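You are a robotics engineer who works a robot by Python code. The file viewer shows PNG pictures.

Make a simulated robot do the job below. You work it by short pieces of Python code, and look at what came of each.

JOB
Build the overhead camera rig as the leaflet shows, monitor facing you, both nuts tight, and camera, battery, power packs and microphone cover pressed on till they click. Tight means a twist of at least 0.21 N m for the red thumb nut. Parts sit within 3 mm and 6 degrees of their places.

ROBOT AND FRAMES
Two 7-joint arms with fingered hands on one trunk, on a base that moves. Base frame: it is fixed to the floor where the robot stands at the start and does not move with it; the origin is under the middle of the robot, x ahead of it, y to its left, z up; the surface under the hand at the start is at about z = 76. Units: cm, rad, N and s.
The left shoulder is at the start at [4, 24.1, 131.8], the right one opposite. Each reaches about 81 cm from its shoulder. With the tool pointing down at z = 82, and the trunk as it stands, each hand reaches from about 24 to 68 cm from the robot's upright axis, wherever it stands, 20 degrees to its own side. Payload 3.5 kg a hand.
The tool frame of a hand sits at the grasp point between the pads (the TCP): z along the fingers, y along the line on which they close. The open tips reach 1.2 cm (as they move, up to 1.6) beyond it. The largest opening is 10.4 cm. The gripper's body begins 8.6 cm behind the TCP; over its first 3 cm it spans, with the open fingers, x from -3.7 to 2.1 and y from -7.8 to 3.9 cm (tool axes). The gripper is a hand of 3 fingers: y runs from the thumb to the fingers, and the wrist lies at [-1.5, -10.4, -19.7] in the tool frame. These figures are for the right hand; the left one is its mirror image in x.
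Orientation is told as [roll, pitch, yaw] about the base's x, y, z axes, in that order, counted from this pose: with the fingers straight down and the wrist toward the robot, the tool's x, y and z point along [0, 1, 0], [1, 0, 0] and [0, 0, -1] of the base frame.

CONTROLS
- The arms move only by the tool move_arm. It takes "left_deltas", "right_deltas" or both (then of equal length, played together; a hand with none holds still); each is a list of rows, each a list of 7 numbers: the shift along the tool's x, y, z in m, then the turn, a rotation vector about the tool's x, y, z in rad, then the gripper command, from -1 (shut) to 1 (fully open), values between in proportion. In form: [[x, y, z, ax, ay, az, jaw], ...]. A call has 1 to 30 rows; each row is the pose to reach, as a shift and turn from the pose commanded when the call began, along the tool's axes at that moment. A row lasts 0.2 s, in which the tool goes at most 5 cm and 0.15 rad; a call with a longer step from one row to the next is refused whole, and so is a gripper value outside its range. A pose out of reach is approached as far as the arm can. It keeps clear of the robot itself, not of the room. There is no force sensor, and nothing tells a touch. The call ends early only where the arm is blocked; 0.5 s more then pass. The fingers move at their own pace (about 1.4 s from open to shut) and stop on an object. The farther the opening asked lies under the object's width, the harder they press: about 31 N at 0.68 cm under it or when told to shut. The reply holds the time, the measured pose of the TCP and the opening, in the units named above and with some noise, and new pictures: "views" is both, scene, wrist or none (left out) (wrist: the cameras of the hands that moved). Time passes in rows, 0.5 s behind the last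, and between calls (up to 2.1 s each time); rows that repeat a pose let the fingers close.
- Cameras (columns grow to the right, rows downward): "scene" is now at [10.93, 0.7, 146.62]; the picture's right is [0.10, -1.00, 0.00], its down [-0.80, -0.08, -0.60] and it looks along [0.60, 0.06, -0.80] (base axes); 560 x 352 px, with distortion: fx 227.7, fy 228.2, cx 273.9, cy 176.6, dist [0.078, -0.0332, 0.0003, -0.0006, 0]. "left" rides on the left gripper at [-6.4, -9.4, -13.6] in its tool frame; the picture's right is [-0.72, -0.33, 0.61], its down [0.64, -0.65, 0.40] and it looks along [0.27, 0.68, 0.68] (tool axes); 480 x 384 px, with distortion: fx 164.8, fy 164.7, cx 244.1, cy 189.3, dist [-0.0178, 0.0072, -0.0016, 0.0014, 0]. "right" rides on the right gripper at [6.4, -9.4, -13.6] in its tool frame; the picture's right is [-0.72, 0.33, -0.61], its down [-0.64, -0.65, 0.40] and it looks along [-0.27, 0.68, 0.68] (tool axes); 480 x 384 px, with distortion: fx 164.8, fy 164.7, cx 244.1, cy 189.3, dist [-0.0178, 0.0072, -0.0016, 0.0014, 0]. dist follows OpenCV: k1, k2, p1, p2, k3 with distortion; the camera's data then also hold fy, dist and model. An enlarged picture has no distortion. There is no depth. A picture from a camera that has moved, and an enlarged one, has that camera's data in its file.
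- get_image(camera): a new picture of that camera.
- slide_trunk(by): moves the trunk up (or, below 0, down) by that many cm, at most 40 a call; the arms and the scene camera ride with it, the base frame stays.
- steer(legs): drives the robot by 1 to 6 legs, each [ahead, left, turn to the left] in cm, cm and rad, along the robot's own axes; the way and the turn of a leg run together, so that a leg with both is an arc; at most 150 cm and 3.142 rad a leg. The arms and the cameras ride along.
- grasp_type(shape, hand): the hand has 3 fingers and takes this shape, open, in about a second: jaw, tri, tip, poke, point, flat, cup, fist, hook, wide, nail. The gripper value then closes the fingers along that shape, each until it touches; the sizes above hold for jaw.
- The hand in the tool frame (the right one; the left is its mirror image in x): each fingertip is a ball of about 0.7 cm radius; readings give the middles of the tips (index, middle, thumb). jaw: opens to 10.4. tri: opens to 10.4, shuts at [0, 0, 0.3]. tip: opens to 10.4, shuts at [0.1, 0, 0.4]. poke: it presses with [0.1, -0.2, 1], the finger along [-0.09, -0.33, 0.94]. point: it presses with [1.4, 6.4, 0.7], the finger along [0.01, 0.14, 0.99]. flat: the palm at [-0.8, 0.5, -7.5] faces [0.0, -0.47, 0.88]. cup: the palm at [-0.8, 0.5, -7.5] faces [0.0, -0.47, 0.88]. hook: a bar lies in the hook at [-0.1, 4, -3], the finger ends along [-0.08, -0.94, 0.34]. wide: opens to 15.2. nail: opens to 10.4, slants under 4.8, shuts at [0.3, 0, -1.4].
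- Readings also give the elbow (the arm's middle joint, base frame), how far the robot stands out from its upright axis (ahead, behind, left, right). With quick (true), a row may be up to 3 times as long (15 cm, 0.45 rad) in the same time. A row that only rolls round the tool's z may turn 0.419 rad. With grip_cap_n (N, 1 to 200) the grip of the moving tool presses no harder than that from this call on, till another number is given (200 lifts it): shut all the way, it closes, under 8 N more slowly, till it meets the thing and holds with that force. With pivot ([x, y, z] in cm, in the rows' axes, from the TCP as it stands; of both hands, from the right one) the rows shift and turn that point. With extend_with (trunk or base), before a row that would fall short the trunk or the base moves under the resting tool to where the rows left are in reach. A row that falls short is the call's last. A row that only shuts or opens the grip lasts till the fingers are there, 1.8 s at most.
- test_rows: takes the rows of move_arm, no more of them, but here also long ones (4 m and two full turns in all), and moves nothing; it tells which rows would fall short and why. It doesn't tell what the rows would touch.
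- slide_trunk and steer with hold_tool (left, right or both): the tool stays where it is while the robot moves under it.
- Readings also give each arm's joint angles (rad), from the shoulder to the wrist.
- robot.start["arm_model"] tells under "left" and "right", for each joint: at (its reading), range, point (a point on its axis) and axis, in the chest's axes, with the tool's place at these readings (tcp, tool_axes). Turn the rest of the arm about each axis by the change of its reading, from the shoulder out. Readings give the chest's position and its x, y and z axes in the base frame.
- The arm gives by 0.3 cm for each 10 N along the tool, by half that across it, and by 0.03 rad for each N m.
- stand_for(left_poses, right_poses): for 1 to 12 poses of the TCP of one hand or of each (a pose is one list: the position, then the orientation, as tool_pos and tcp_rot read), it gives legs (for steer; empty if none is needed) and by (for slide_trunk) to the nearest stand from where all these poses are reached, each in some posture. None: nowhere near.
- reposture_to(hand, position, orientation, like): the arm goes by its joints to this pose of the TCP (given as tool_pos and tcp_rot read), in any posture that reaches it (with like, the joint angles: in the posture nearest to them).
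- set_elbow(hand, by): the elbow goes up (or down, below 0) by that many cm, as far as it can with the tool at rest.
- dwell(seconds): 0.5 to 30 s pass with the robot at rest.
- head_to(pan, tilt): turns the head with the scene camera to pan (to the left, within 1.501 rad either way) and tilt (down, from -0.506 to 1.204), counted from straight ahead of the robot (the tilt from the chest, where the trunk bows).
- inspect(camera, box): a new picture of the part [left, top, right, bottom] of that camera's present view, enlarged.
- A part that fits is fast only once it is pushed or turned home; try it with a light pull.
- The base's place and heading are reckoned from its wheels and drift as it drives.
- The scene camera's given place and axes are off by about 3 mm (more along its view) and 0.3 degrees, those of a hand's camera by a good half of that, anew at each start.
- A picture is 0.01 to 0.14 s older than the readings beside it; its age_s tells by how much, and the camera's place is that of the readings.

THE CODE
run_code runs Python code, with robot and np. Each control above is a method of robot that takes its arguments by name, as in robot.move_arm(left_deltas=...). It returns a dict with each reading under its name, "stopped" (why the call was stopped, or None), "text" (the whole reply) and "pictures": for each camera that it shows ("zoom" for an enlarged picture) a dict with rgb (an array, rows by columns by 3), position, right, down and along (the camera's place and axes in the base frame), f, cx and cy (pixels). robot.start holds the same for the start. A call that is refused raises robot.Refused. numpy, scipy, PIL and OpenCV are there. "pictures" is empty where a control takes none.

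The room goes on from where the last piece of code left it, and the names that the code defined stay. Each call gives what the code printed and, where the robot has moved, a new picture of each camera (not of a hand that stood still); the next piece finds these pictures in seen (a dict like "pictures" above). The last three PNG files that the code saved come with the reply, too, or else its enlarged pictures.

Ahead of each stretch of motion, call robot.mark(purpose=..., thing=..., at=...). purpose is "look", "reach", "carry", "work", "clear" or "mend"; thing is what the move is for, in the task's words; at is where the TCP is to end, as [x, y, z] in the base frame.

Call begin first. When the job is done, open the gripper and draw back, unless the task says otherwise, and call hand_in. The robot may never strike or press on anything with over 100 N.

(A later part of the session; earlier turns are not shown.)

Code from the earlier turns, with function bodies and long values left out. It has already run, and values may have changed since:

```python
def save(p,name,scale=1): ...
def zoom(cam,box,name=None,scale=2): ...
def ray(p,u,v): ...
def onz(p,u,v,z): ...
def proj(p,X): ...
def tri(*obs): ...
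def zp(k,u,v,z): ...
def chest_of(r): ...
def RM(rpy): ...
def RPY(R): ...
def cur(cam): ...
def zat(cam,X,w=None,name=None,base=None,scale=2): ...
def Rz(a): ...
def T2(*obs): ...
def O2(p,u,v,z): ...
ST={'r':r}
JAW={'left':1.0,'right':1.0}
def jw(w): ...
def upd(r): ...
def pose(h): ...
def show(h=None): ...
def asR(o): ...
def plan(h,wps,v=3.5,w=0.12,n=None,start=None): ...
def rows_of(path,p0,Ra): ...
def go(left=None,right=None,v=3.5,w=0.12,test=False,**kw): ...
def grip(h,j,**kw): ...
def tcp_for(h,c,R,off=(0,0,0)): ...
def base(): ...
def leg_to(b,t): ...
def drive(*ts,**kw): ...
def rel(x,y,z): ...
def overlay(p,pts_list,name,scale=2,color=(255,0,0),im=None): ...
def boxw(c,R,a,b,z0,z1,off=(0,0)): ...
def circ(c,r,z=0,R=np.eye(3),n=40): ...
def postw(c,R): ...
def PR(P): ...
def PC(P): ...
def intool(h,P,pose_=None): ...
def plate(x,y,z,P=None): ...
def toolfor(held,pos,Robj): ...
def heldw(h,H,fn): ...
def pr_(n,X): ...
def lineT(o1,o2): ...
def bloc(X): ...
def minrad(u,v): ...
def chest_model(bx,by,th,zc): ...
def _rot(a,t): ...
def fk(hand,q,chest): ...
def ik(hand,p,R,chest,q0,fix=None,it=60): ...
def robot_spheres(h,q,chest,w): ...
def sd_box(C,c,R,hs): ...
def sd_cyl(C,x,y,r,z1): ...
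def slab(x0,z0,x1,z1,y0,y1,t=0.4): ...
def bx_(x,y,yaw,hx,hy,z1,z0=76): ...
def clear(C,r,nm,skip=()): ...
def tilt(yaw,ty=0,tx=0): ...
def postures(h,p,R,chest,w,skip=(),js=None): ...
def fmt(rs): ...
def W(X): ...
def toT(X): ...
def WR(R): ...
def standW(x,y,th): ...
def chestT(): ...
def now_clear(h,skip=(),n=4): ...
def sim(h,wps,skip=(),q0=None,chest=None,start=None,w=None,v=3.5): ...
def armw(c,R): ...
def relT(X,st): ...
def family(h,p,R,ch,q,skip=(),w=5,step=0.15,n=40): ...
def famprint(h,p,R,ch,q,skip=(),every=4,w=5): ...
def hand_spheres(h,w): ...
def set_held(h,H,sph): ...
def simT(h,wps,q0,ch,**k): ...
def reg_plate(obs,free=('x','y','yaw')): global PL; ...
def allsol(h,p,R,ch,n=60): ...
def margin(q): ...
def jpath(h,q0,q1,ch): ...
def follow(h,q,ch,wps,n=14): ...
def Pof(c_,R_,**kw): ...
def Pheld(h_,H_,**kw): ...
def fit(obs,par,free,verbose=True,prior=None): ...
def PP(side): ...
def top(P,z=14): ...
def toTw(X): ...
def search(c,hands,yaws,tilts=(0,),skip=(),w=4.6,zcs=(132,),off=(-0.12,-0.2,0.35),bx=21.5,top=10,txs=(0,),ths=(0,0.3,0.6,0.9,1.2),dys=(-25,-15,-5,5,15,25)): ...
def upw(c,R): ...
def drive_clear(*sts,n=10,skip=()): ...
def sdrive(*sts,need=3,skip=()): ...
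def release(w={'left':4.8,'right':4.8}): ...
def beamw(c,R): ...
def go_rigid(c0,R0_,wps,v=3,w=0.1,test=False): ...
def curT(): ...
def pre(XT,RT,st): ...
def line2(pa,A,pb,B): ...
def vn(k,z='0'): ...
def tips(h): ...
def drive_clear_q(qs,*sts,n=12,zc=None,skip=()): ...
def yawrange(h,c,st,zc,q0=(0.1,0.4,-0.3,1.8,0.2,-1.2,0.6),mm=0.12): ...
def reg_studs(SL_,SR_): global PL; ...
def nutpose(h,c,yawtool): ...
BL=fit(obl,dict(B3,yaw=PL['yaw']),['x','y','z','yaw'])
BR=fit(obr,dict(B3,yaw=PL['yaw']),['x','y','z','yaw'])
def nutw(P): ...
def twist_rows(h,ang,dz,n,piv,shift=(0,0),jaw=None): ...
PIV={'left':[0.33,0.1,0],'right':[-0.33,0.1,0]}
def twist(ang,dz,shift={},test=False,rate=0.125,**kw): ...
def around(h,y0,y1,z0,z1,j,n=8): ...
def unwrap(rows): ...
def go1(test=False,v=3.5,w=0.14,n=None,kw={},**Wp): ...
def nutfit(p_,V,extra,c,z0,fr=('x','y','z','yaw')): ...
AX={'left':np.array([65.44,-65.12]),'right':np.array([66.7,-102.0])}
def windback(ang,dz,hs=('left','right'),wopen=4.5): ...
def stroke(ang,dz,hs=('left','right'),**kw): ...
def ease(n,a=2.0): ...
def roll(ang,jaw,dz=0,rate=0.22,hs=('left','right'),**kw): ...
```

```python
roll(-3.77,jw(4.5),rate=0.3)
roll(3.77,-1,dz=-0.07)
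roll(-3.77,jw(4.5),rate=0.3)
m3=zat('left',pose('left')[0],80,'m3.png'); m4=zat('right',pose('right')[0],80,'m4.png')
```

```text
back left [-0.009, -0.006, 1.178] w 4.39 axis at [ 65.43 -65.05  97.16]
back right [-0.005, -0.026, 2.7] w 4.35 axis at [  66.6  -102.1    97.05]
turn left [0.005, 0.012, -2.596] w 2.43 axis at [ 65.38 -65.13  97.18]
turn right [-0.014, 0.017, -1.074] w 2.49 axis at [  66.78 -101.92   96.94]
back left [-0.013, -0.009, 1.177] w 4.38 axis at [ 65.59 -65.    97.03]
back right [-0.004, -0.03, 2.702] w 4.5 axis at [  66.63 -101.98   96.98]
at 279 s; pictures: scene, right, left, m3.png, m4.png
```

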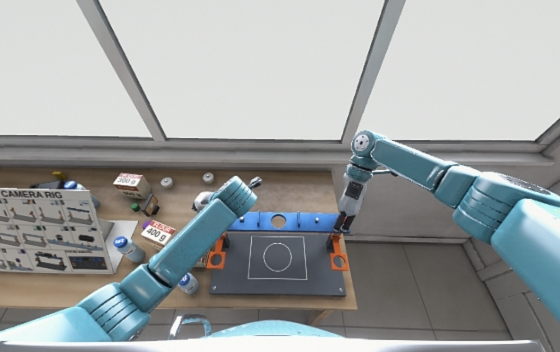

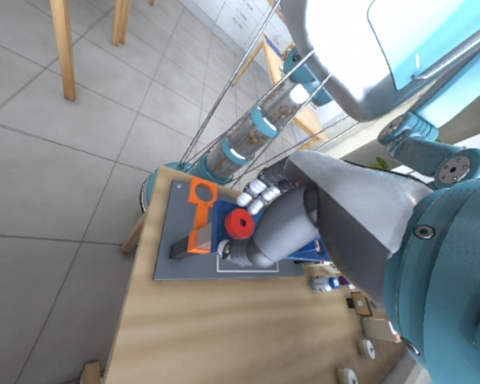

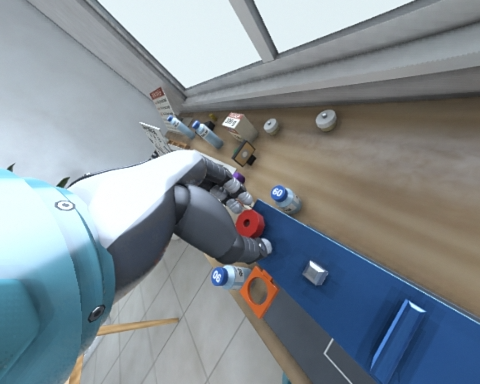

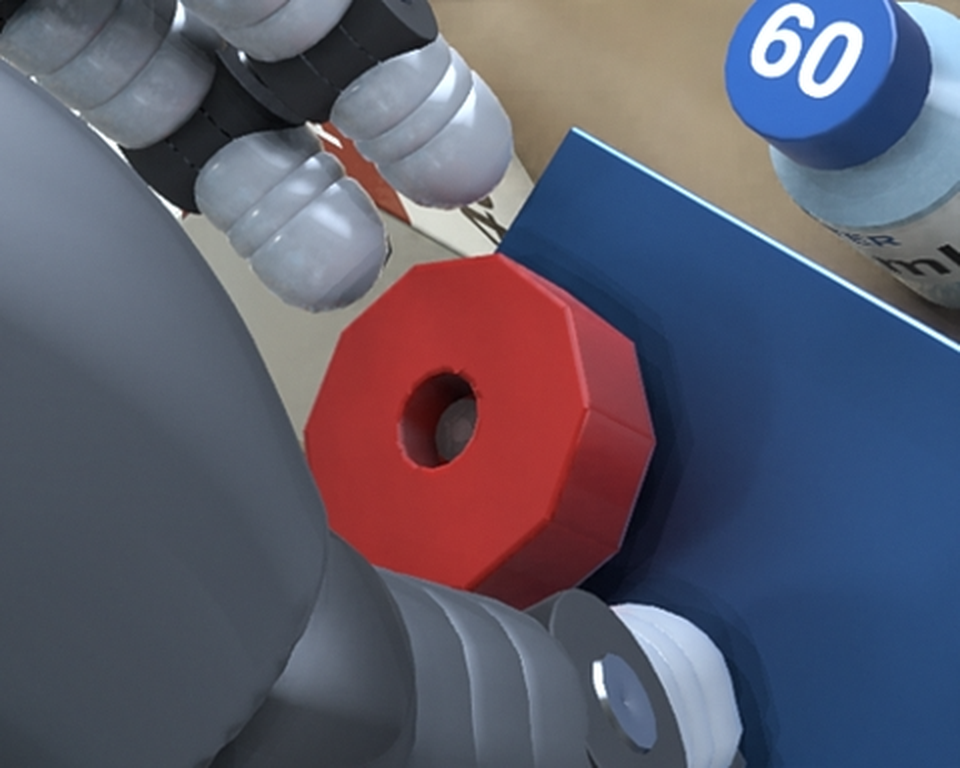

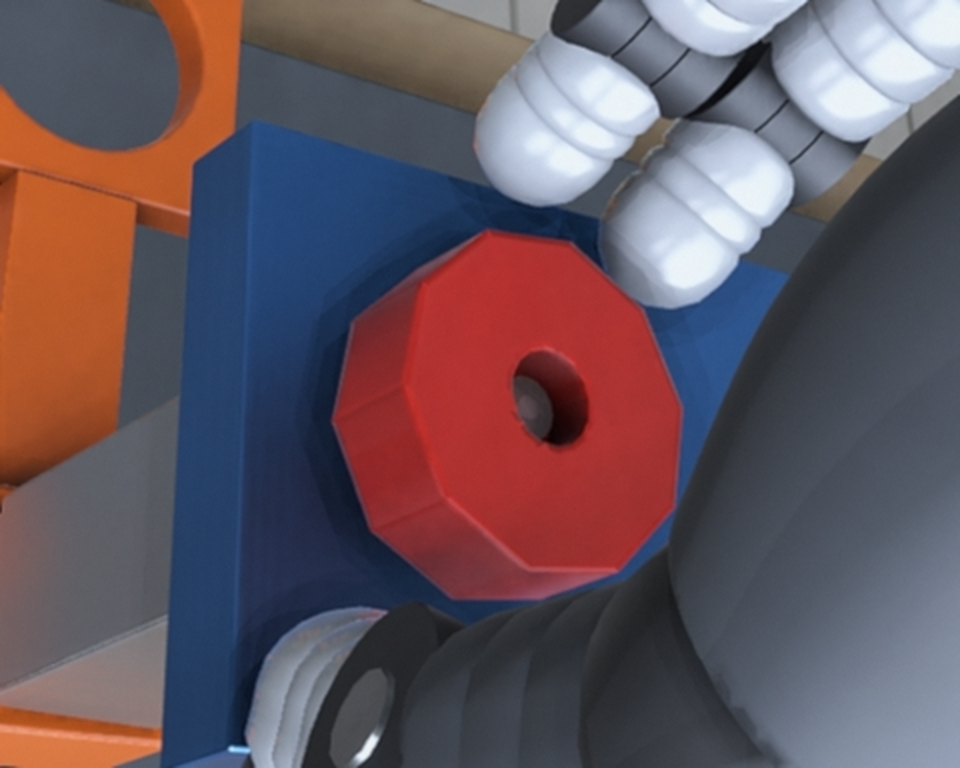

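```python
show(); now_clear('left',('postL','beam')); now_clear('right',('postR','beam'))
NL5=nutfit(m3,{0:(414,267),1:(499,254),2:(568,304),3:(587,408),4:(552,516),5:(468,588),8:(303,434),9:(341,333)},{2:(634,343),3:(656,440),4:(621,548)},(438,419),97.0)
NR5=nutfit(m4,{0:(487,229),1:(572,242),2:(645,306),3:(684,406),5:(616,572),6:(530,569),7:(446,495),8:(407,386),9:(424,283)},{6:(453,598),7:(371,529),8:(332,420),9:(352,322)},(550,397),97.0)
BL5=fit([(m3,'bw,Lb,0',574,127),(m3,['bw,5,0','bw,20,0'],959,350),(m3,['-bw,Lb,0','bw,Lb,0'],497,250)],dict(BL,z=95.45),['x','y'])
BR5=fit([(m4,'-bw,-Lb,0',252,121),(m4,'-bw,-Lb,-t',195,162),(m4,'bw,-Lb,0',230,749),(m4,['-bw,-5,0','-bw,-20,0'],787,274)],dict(BR,z=95.45),['x','y','z'])
for p_,N_,B_,sg,c_,tip in((m3,NL5,BL5,1,(438,419),(462,428)),(m4,NR5,BR5,-1,(550,397),(528,408))):
    a_=PC(B_)+PR(B_)@[0,18.5*sg,0]; o_,d_=ray(p_,c_[0]/2,c_[1]/2); t_=((a_-o_)[:2]@d_[:2])/(d_[:2]@d_[:2]); X=o_+t_*d_
    o_,d_=ray(p_,tip[0]/2,tip[1]/2); t_=((a_-o_)[:2]@d_[:2])/(d_[:2]@d_[:2]); Y=o_+t_*d_
    print('nut top over beam',round(X[2]-B_['z'],2),'by size',round(N_['z']-B_['z'],2),'tip over beam',round(Y[2]-B_['z'],2))
```

```text
left [65.86, -65.22, 97.03] [-0.013, -0.009, 1.177] w 4.38 q [0.34, 0.105, -0.703, 1.58, -0.375, -1.874, 1.681] el [37.66, -57.82, 114.01]
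right [66.58, -102.32, 96.98] [-0.004, -0.03, 2.702] w 4.5 q [1.002, 0.408, -1.319, 0.864, 1.688, -1.649, -2.269] el [53.57, -116.03, 126.65]
t 278.7 base [25.07, -84.1, 0.048] chest [25.36, -84.05, 142.23] out [57.0, 24.0, 32.1, 40.4]
left clear [(2.3, 'walls', 'hand'), (7.7, 'armL', 'hand'), (14.1, 'b60', 'hand'), (14.2, 'fl200', 'hand')] q [0.34, 0.105, -0.703, 1.58, -0.375, -1.874, 1.681]
right clear [(4.0, 'walls', 'hand'), (7.7, 'armR', 'hand'), (23.5, 'window', 'wrist'), (31.8, 'sill', 'hand')] q [1.002, 0.408, -1.319, 0.864, 1.688, -1.649, -2.269]
x=65.379(0.015) y=-65.046(0.072) z=97.052(0.089) yaw=0.938(0.006) | rms 0.013 max 0.03@3
x=66.676(0.034) y=-101.717(0.057) z=97.163(0.075) yaw=-2.683(0.006) | rms 0.015 max 0.03@4
x=66.077(0.023) y=-83.525(0.028) | rms 0.010 max 0.02@1
x=66.172(0.046) y=-83.538(0.053) z=95.518(0.091) | rms 0.018 max 0.03@0
nut top over beam 1.62 by size 1.6 tip over beam 1.27
nut top over beam 1.91 by size 1.65 tip over beam 1.6
at 279 s; pictures: none, as the robot has not moved
```

```python
def cyc(n,dz=-0.08):
    for k in range(n):
        y0={h:RPY(pose(h)[1])[2] for h in('left','right')}
        roll(3.77,-1,dz=dz,rate=0.26)
        lag={h:round(float((RPY(pose(h)[1])[2]-y0[h]+3.77+np.pi)%(2*np.pi)-np.pi),3) for h in y0}; print('   lag',lag)
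        if max(lag.values())>0.007: return False
        roll(-3.77,jw(4.5),rate=0.32)
    return True
print(cyc(3))
m3=zat('left',pose('left')[0],80,'m3.png'); m4=zat('right',pose('right')[0],80,'m4.png'); show()
```

```text
turn left [0.006, 0.013, -2.596] w 2.29 axis at [ 65.41 -65.02  97.  ]
turn right [-0.006, 0.015, -1.07] w 2.55 axis at [  66.72 -102.09   96.93]
   lag {'left': -0.003, 'right': -0.002}
back left [-0.005, -0.009, 1.173] w 4.5 axis at [ 65.54 -65.17  97.06]
back right [0.002, -0.024, 2.7] w 4.49 axis at [  66.68 -101.84   96.87]
turn left [0.01, 0.015, -2.595] w 2.42 axis at [ 65.42 -65.07  96.83]
turn right [-0.006, 0.01, -1.074] w 2.45 axis at [  66.73 -102.05   96.88]
   lag {'left': 0.002, 'right': -0.004}
back left [-0.014, -0.007, 1.174] w 4.37 axis at [ 65.46 -65.08  96.93]
back right [-0.001, -0.029, 2.698] w 4.54 axis at [  66.72 -102.03   96.78]
turn left [0.002, 0.01, -2.6] w 2.18 axis at [ 65.43 -65.2   96.91]
turn right [-0.005, 0.012, -1.077] w 2.45 axis at [  66.78 -102.13   96.82]
   lag {'left': -0.004, 'right': -0.005}
back left [-0.008, -0.012, 1.175] w 4.48 axis at [ 65.47 -65.19  96.87]
back right [-0.004, -0.027, 2.696] w 4.61 axis at [  66.55 -101.94   96.68]
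True
left [65.74, -65.41, 96.87] [-0.008, -0.012, 1.175] w 4.48 q [0.377, 0.147, -0.773, 1.573, -0.302, -1.888, 1.742] el [38.45, -56.93, 114.71]
right [66.5, -102.28, 96.68] [-0.004, -0.027, 2.696] w 4.61 q [1.061, 0.417, -1.48, 0.862, 1.82, -1.578, -2.276] el [53.99, -116.08, 128.04]
t 308.1 base [25.07, -84.1, 0.048] chest [25.36, -84.06, 142.22] out [56.8, 24.0, 33.4, 40.1]
at 308 s; pictures: scene, right, m3.png, m4.png
```

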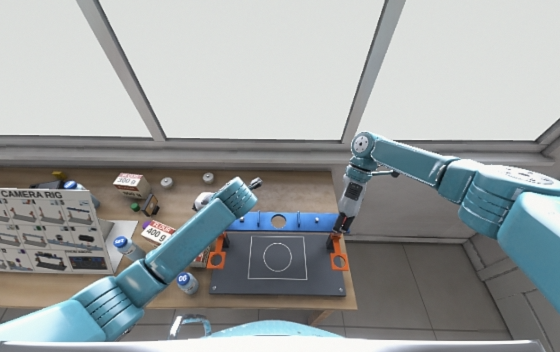

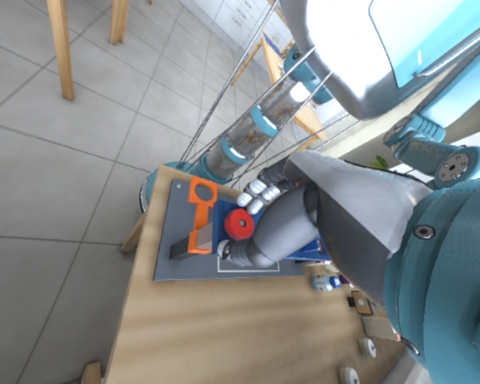

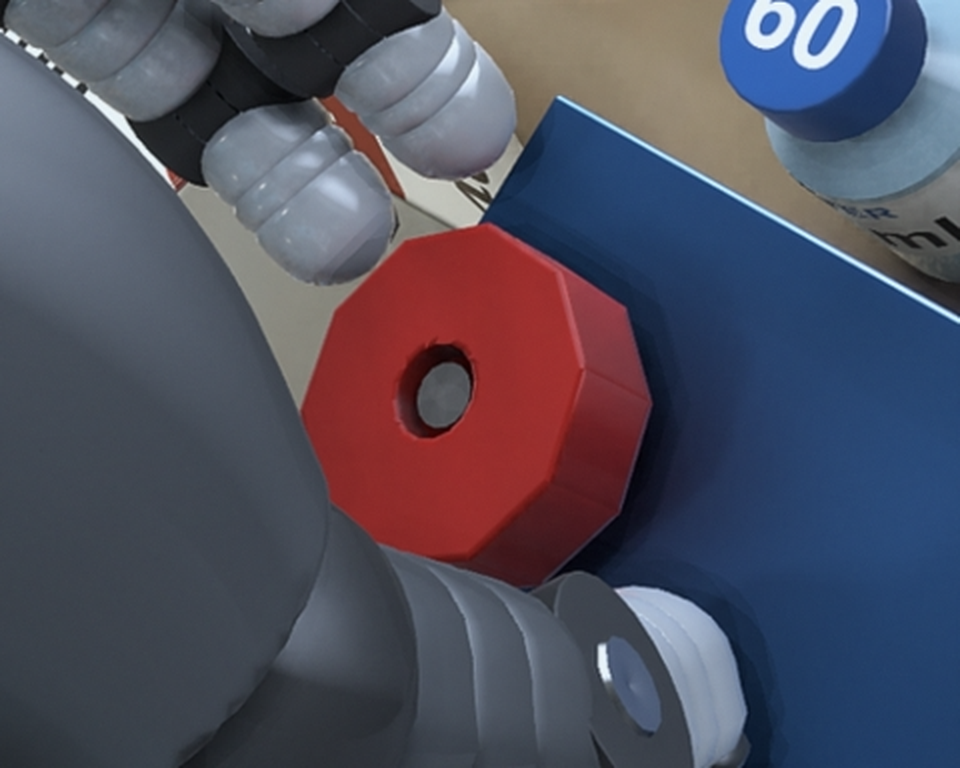

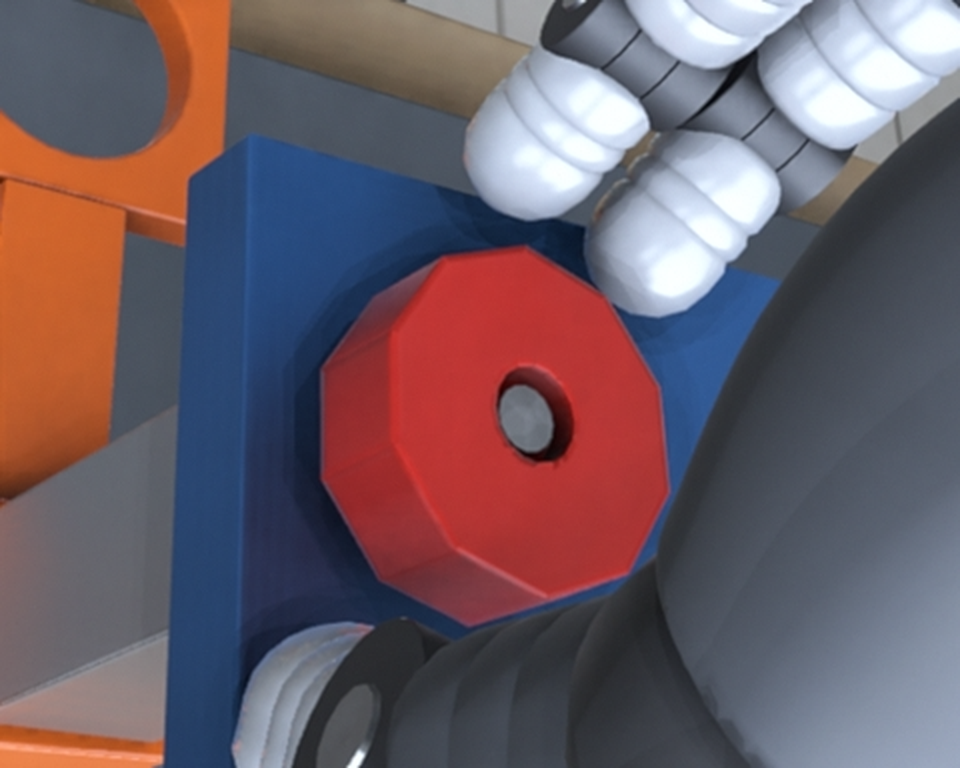

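```python
print(cyc(3,dz=-0.04))
m3=zat('left',pose('left')[0],80,'m3.png'); m4=zat('right',pose('right')[0],80,'m4.png'); show()
```

```text
turn left [0.007, 0.001, -2.588] w 2.12 axis at [ 65.41 -65.13  96.72]
turn right [-0.002, 0.019, -1.061] w 2.32 axis at [  66.99 -101.8    96.78]
   lag {'left': 0.007, 'right': 0.013}
False
left [65.32, -64.8, 96.72] [0.007, 0.001, -2.588] w 2.12 q [1.059, 0.356, -1.463, 0.866, 1.784, -1.548, -2.21] el [51.15, -50.62, 127.57]
right [67.23, -101.55, 96.78] [-0.002, 0.019, -1.061] w 2.32 q [0.403, 0.291, -0.819, 1.646, -0.14, -1.883, 1.782] el [41.83, -113.95, 115.45]
t 313.2 base [25.08, -84.1, 0.048] chest [25.39, -84.05, 142.18] out [57.0, 24.0, 38.5, 37.9]
at 313 s; pictures: scene, right, left, m3.png, m4.png
```

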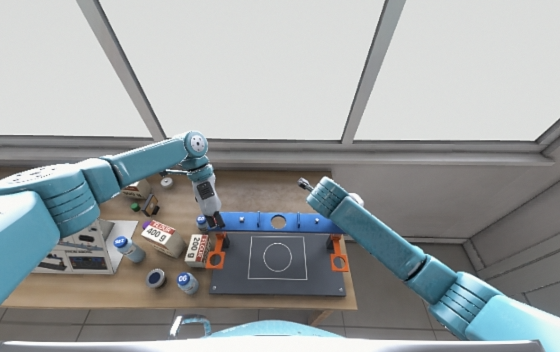

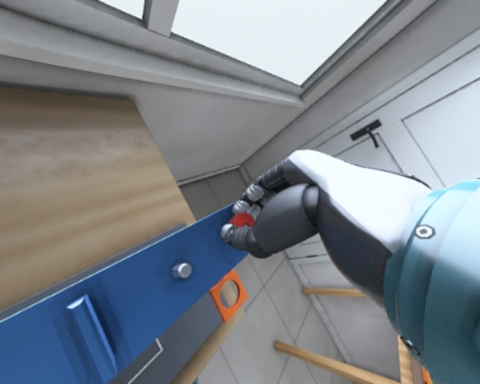

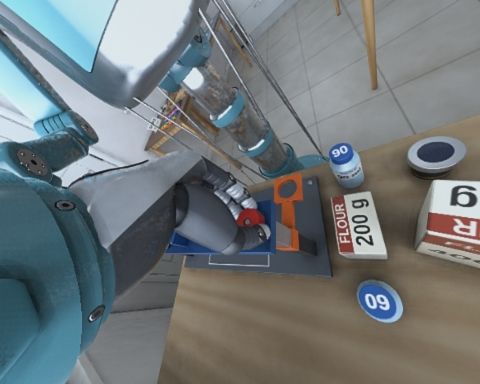

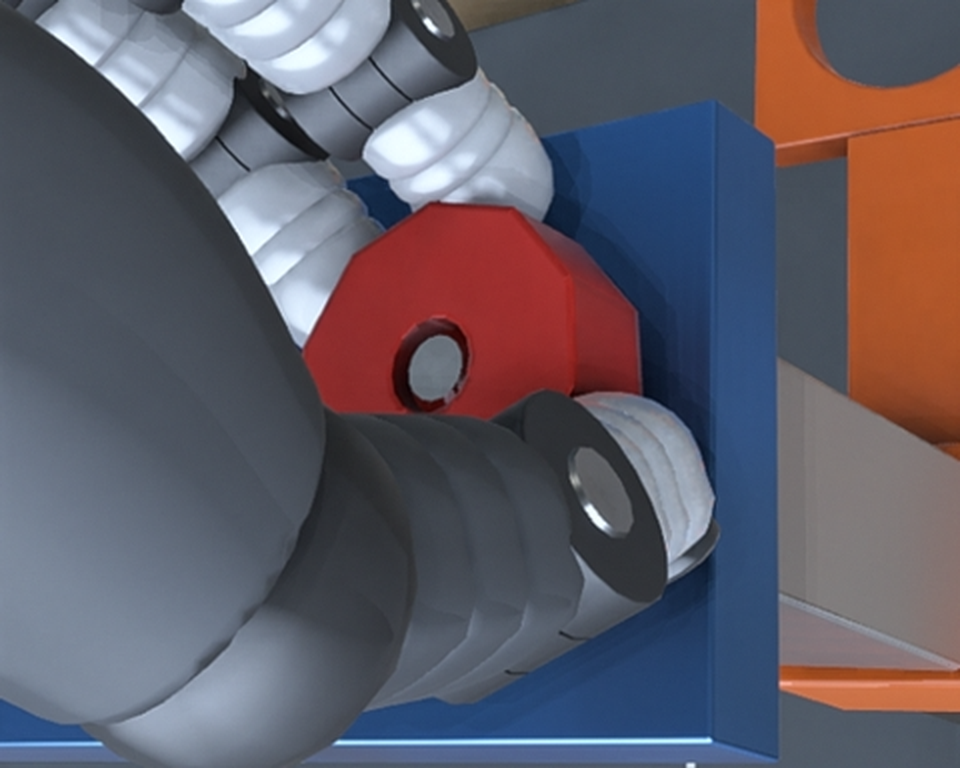

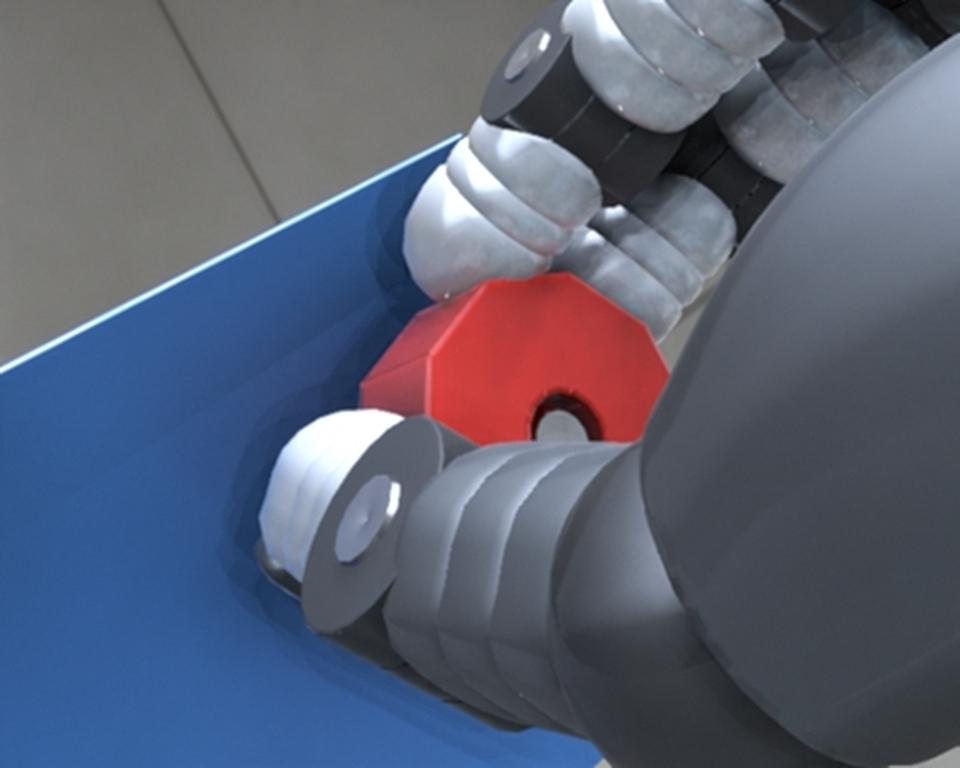

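```python
def avgread(n=5):
    A={h:[] for h in('left','right')}
    for k in range(n):
        r=upd(robot.dwell(seconds=0.5))
        for h in A: A[h].append(r[h+'_tool_pos']+r[h+'_tcp_rot'])
    for h in A: print(h,np.mean(A[h],0).round(4),'sd',np.std(A[h],0).round(4),r[h+'_fingertips'])
    return {h:np.mean(A[h],0) for h in A}
A0=avgread(3)
```

```text
left [ 65.28  -64.767  96.72    0.004   0.004  -2.59 ] sd [0.    0.005 0.    0.001 0.    0.   ] [[-0.65, 1.93, 0.46], [1.22, 1.89, 0.38], [-0.47, -1.68, 0.24]]
right [  67.27  -101.543   96.783   -0.004    0.017   -1.063] sd [0.025 0.019 0.031 0.001 0.    0.001] [[0.71, 1.45, 0.39], [-1.12, 2.04, 0.38], [0.21, -1.64, 0.23]]
at 315 s; pictures: scene
```

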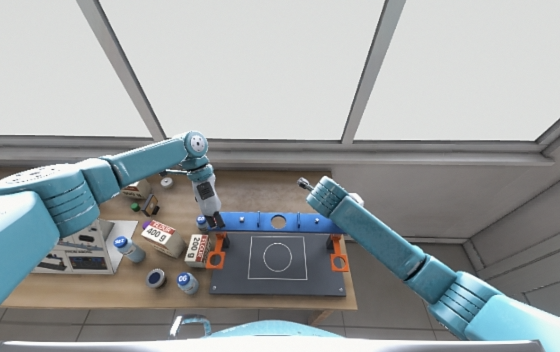

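```python
r=release({'left':4.5,'right':4.5}); print(r['left_tcp_rot'],r['right_tcp_rot'])
m3=zat('left',pose('left')[0],80,'m3.png'); m4=zat('right',pose('right')[0],80,'m4.png')
```

```text
{'left': (4.53, [65.32, -64.73, 96.83]), 'right': (4.58, [66.87, -101.73, 96.83])}
[0.002, 0.011, -2.599] [-0.015, 0.019, -1.066]
at 316 s; pictures: scene, right, left, m3.png, m4.png
```

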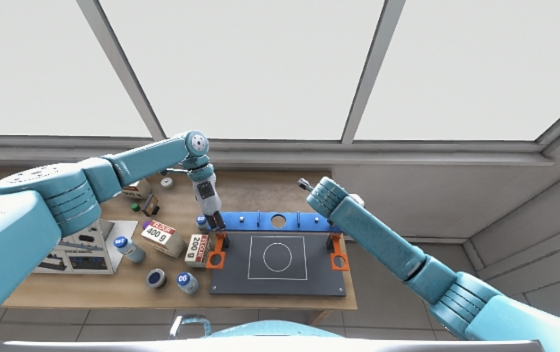

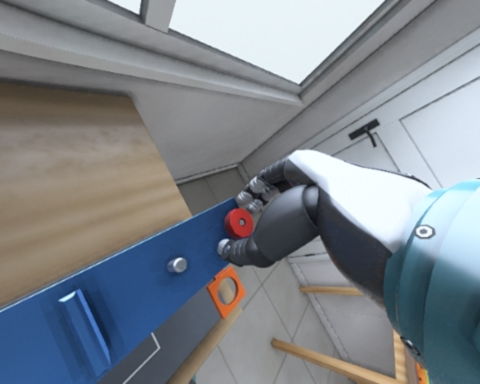

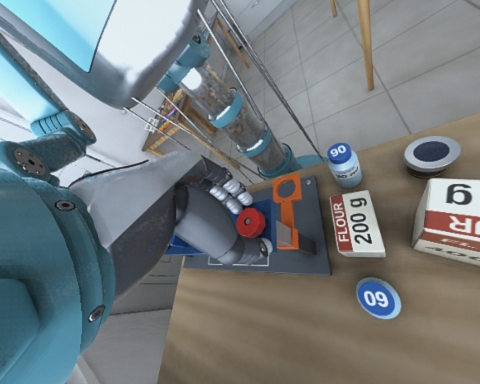

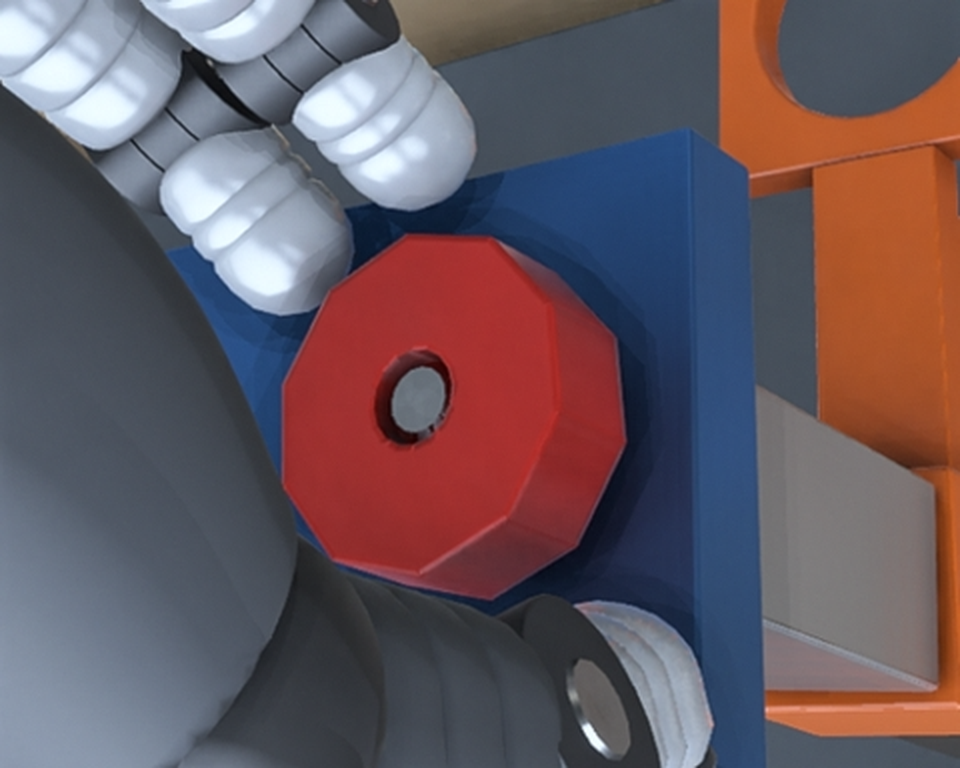

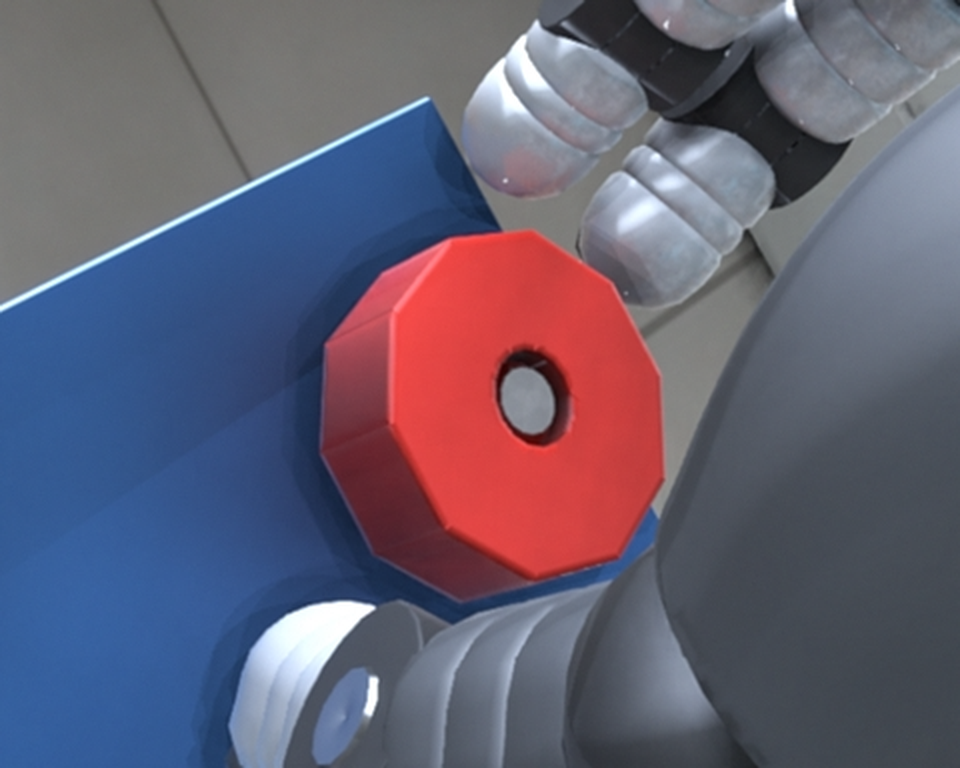

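```python
NL6=nutfit(m3,{0:(405,234),1:(493,237),2:(549,302),3:(555,411),4:(510,517),5:(419,574),6:(331,558),7:(282,483),8:(283,383),9:(327,293)},{2:(616,337),3:(626,441),4:(579,544),5:(493,600)},(414,396),96.8)
NR6=nutfit(m4,{0:(448,239),1:(531,229),2:(611,280),3:(661,375),4:(664,481),5:(618,558),6:(533,580),7:(447,526),8:(391,424),9:(393,314)},{6:(462,601),7:(376,555),8:(320,452),9:(325,344),10:(380,273)},(534,395),96.8)
BL6=fit([(m3,'-bw,Lb,0',690,129),(m3,'-bw,Lb,-t',748,171),(m3,['-bw,5,0','-bw,20,0'],168,253),(m3,['-bw,Lb,0','bw,Lb,0'],697,600),(m3,['-bw,Lb,-t','bw,Lb,-t'],764,767)],dict(BL,z=95.45),['x','y','yaw'])
BR6=fit([(m4,'bw,-Lb,0',428,97),(m4,['bw,-5,0','bw,-20,0'],0,306),(m4,['-bw,-Lb,0','bw,-Lb,0'],654,510)],dict(BR,z=95.45),['x','y','yaw'])
for h,p_,N_,B_,sg,c_ in(('left',m3,NL6,BL6,1,(414,396)),('right',m4,NR6,BR6,-1,(534,395))):
    a_=PC(B_)+PR(B_)@[0,18.5*sg,0]; o_,d_=ray(p_,c_[0]/2,c_[1]/2); t_=((a_-o_)[:2]@d_[:2])/(d_[:2]@d_[:2]); X=o_+t_*d_
    print(h,'nut top over beam',round(X[2]-B_['z'],2),'by size',round(N_['z']-B_['z'],2),'flat normal yaws',[round((N_['yaw']+np.pi/10)%(np.pi/5)+k*np.pi/5,2) for k in range(-3,3)])
```

```text
x=65.330(0.025) y=-65.434(0.055) z=96.848(0.074) yaw=-2.999(0.006) | rms 0.017 max 0.04@1
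x=66.470(0.011) y=-102.082(0.057) z=96.978(0.07) yaw=0.025(0.006) | rms 0.022 max 0.05@11
x=66.146(0.082) y=-83.705(0.017) yaw=0.036(0.005) | rms 0.011 max 0.02@0
x=65.920(0.125) y=-83.691(0.029) yaw=0.033(0.007) | rms 0.008 max 0.01@0
left nut top over beam 1.66 by size 1.4 flat normal yaws [np.float64(-1.43), np.float64(-0.8), np.float64(-0.17), np.float64(0.46), np.float64(1.09), np.float64(1.71)]
right nut top over beam 1.43 by size 1.53 flat normal yaws [np.float64(-1.55), np.float64(-0.92), np.float64(-0.29), np.float64(0.34), np.float64(0.97), np.float64(1.6)]
at 316 s; pictures: none, as the robot has not moved
```

```python
AX={'left':np.array([65.45,-65.12]),'right':np.array([66.7,-102.02])}
yl=RPY(pose('left')[1])[2]; yr=RPY(pose('right')[1])[2]
wl=around('left',yl,-0.8,96.85,96.9,jw(4.5),n=4); wr=around('right',yr,0.97,96.85,96.9,jw(4.5),n=4)
go1(left=wl,right=wr)
k1=zat('left',[*AX['right'],96.0],80,'k1.png'); k2=zat('right',[*AX['left'],96.0],80,'k2.png'); k3=zat('scene',[*AX['left'],96.3],93,'k3.png')
```

```text
left at [65.34, -65.47, 96.93] [0.0, 0.003, -0.798] w 4.5 err [ 0.16 -0.16  0.03]
right at [66.47, -101.92, 96.75] [-0.004, -0.004, 0.962] w 4.57 err [ 0.07 -0.05 -0.15]
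at 320 s; pictures: scene, right, left, k1.png, k2.png, k3.png
```

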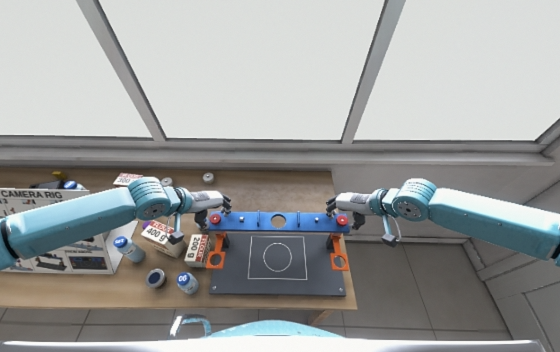

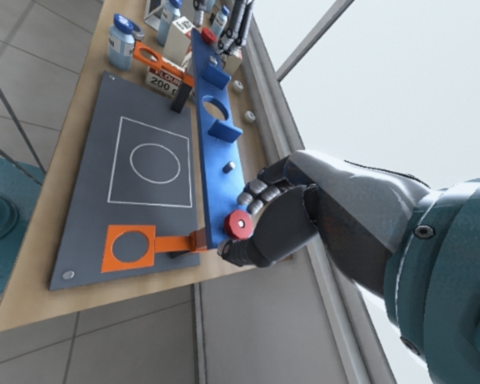

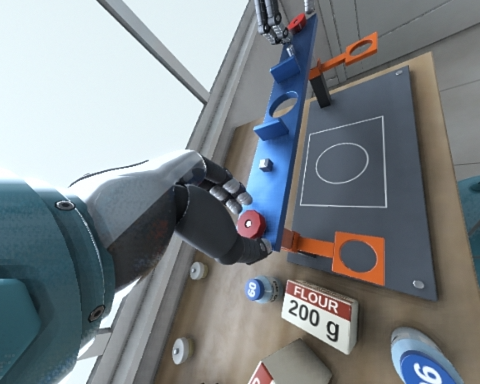

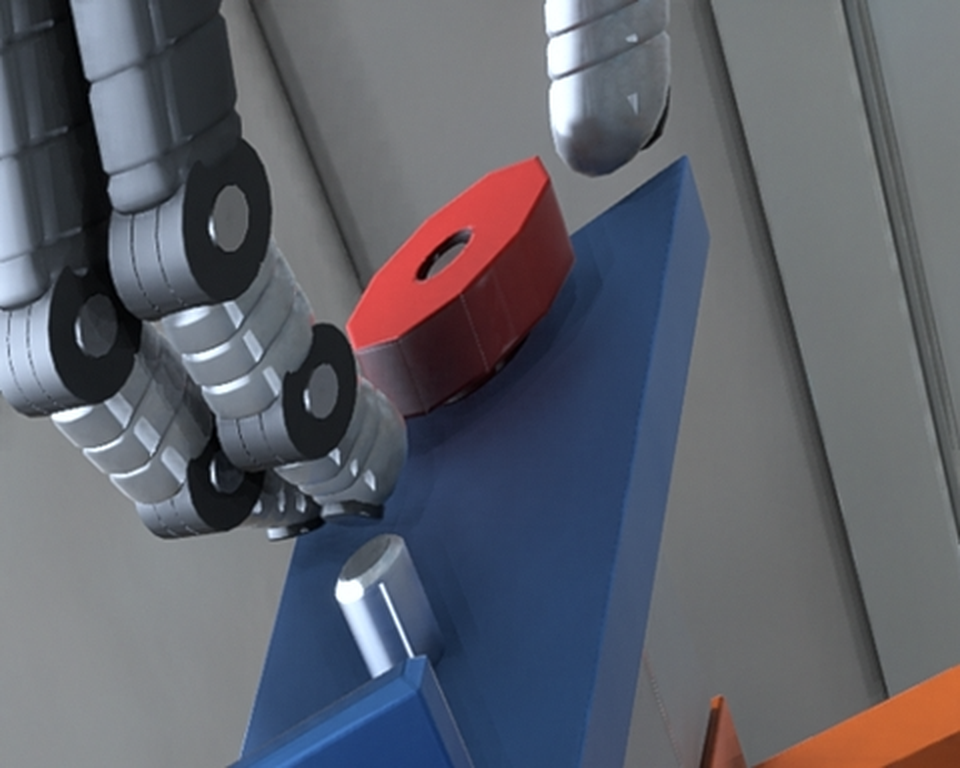

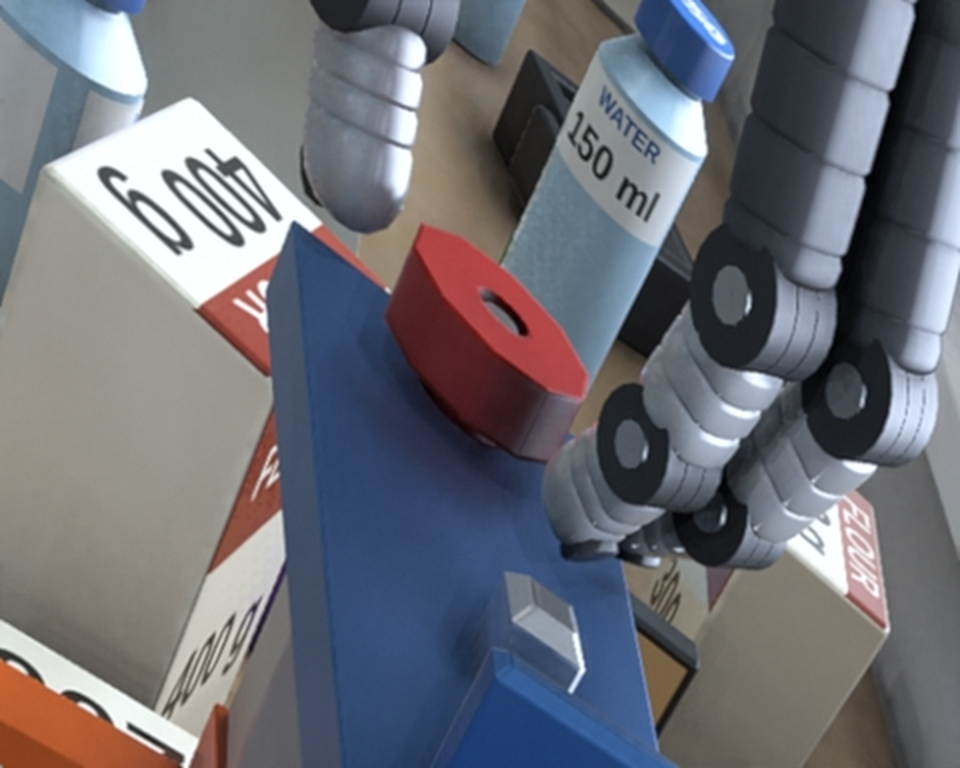

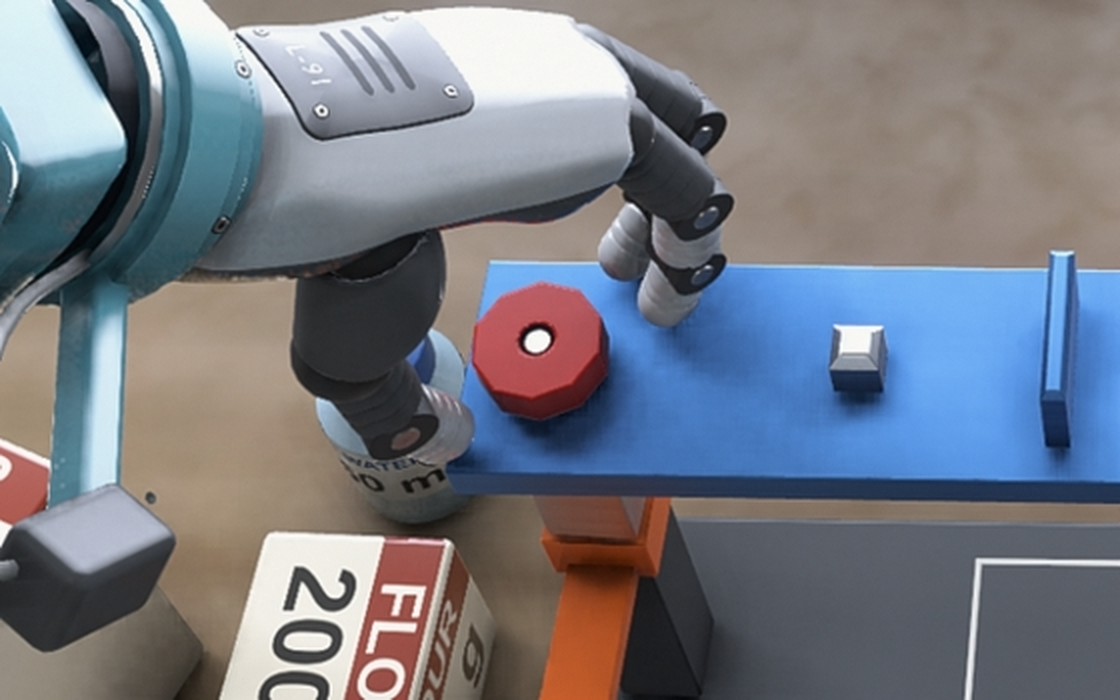

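```python
q3=zat('left',pose('left')[0],80); q4=zat('right',pose('right')[0],80)
y0={h:RPY(pose(h)[1])[2] for h in('left','right')}
roll(0.4,-1,rate=0.1,grip_cap_n=28)
print({h:round(float(RPY(pose(h)[1])[2]-y0[h]+0.4),4) for h in y0},ST['r']['left_fingertips'],ST['r']['right_fingertips'])
m3=zat('left',pose('left')[0],80,'m3.png'); m4=zat('right',pose('right')[0],80,'m4.png'); k4=zat('scene',[*AX['left'],96.3],93,'k4.png')
```

```text
turn left [-0.001, 0.001, -1.194] w 2.12 axis at [ 65.67 -65.31  96.87]
turn right [0.005, -0.002, 0.574] w 2.05 axis at [  66.68 -101.88   96.7 ]
{'left': 0.004, 'right': 0.012} [[-0.56, 1.82, 0.4], [1.06, 1.6, 0.27], [-0.74, -1.96, 0.19]] [[0.83, 1.41, 0.23], [-0.96, 1.94, 0.44], [-0.59, -2.09, 0.18]]
at 323 s; pictures: scene, right, left, m3.png, m4.png, k4.png
```

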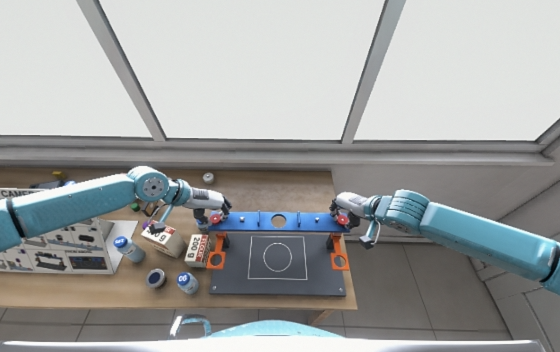

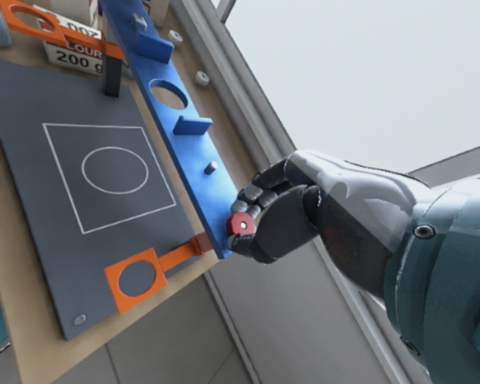

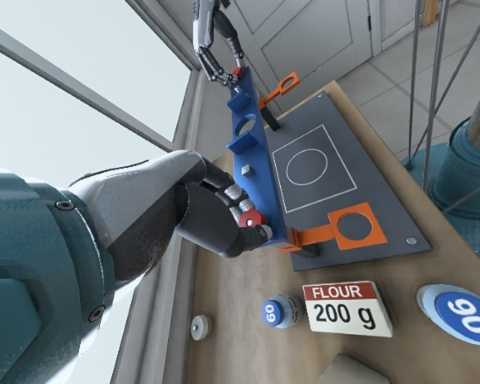

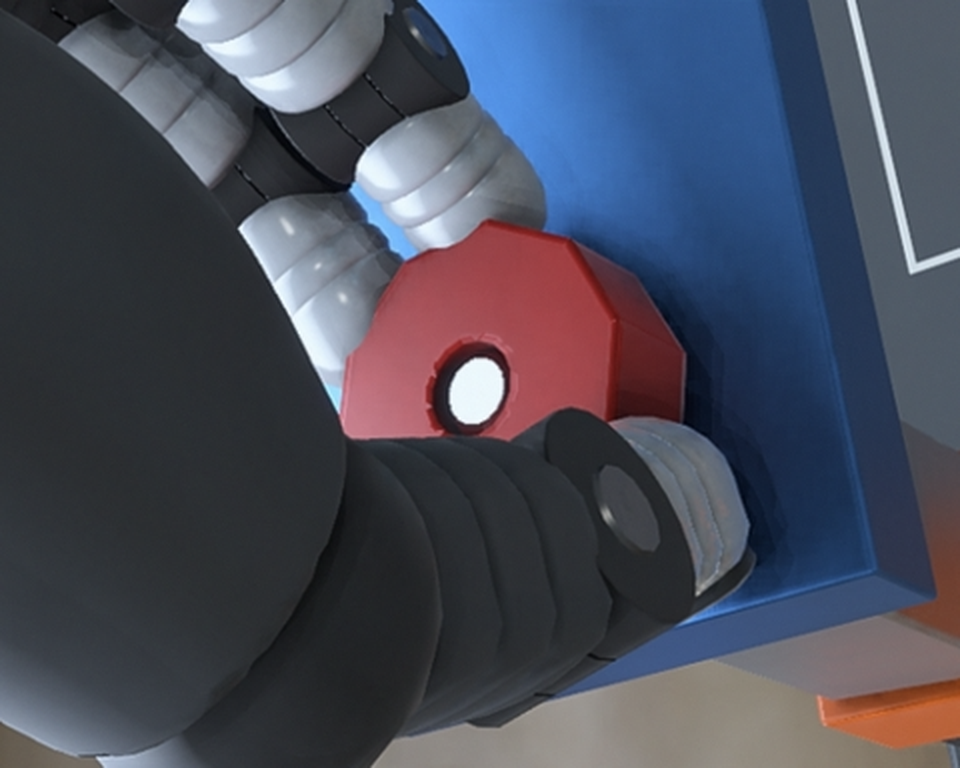

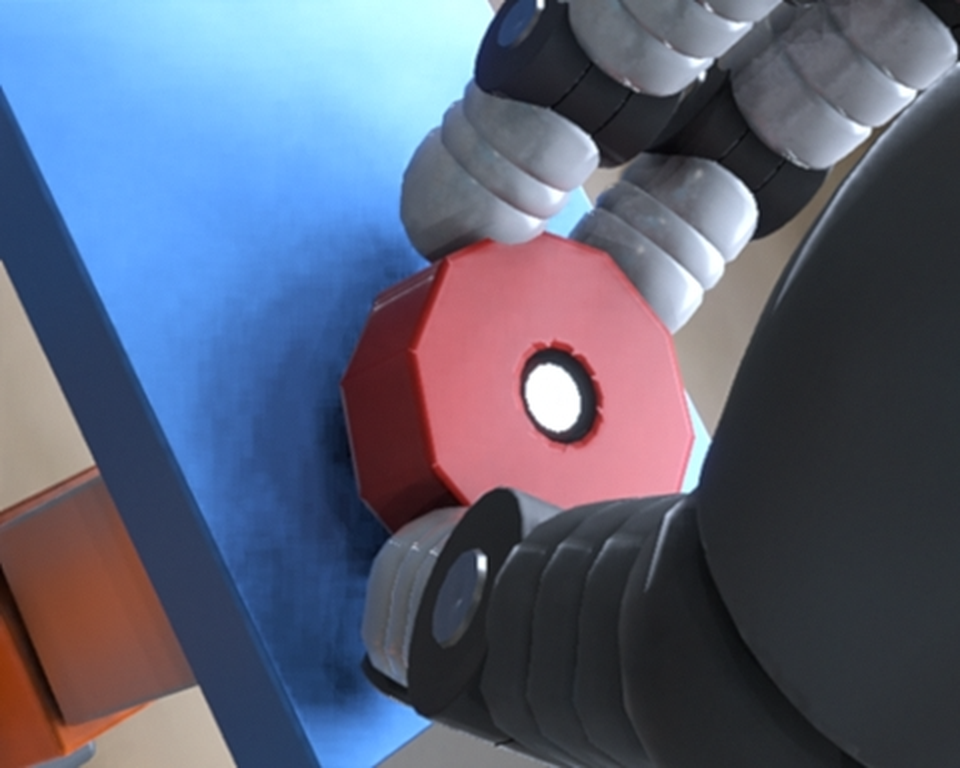

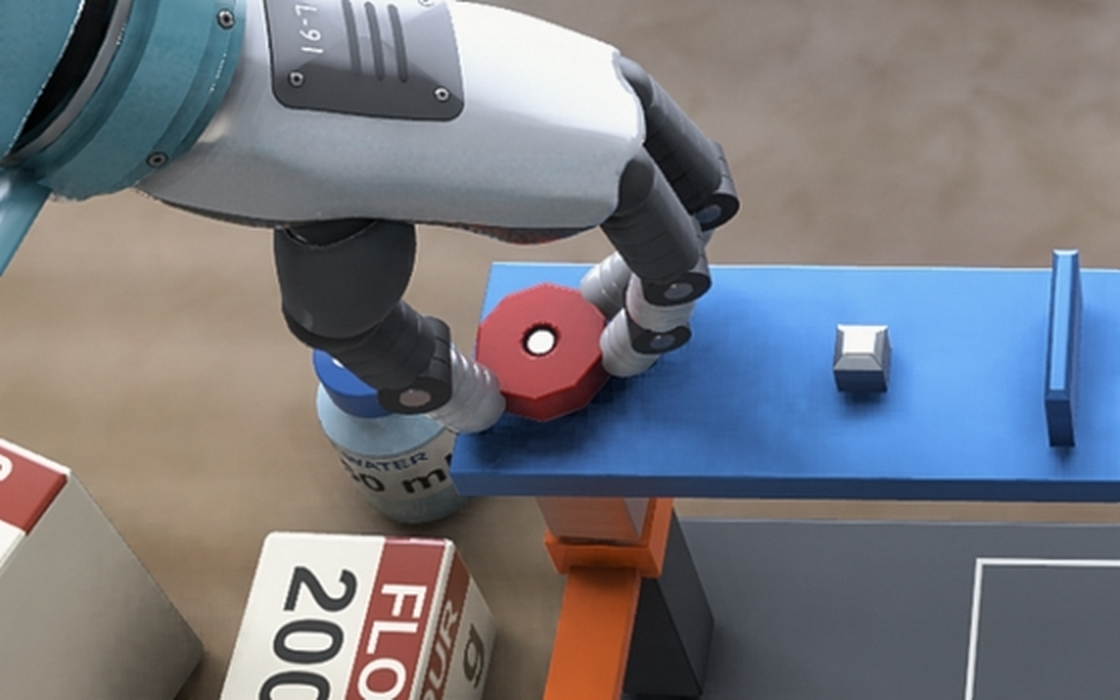

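```python
def roll_on(ang,hs=('left','right'),rate=0.1,**kw):
    n=int(np.ceil(abs(ang)/rate))+1; a={}
    for h in hs:
        c=np.array(PIV[h])/100; a[h+'_deltas']=[[*map(float,(c-Rz(ang*s)@c)[:2]),0,0,0,float(ang*s),JAW[h]] for s in ease(n)]
    r=upd(robot.move_arm(**a,**kw))
    if r.get('stopped'): print(r['text'])
    for h in hs: p,R=pose(h); print(h,r[h+'_tcp_rot'],'w',r[h+'_width'],'axis at',(p+R@np.array(PIV[h])).round(2),r[h+'_fingertips'])
roll_on(0.3,grip_cap_n=200)
print({h:round(float(RPY(pose(h)[1])[2]-y0[h]+0.7),4) for h in y0})
m3=zat('left',pose('left')[0],80,'m3.png'); m4=zat('right',pose('right')[0],80,'m4.png'); k5=zat('scene',[*AX['left'],96.3],93,'k5.png')
```

```text
left [-0.005, -0.006, -1.491] w 2.14 axis at [ 65.35 -65.38  96.81] [[-0.51, 1.75, 0.38], [1.16, 1.68, 0.34], [-0.64, -1.85, 0.26]]
right [0.009, -0.017, 0.272] w 0.53 axis at [  67.23 -101.32   96.98] [[0.55, 0.34, 0.24], [-1.15, 0.98, 0.39], [1.37, 0.89, -0.61]]
{'left': 0.007, 'right': 0.01}
at 325 s; pictures: scene, right, left, m3.png, m4.png, k5.png
```

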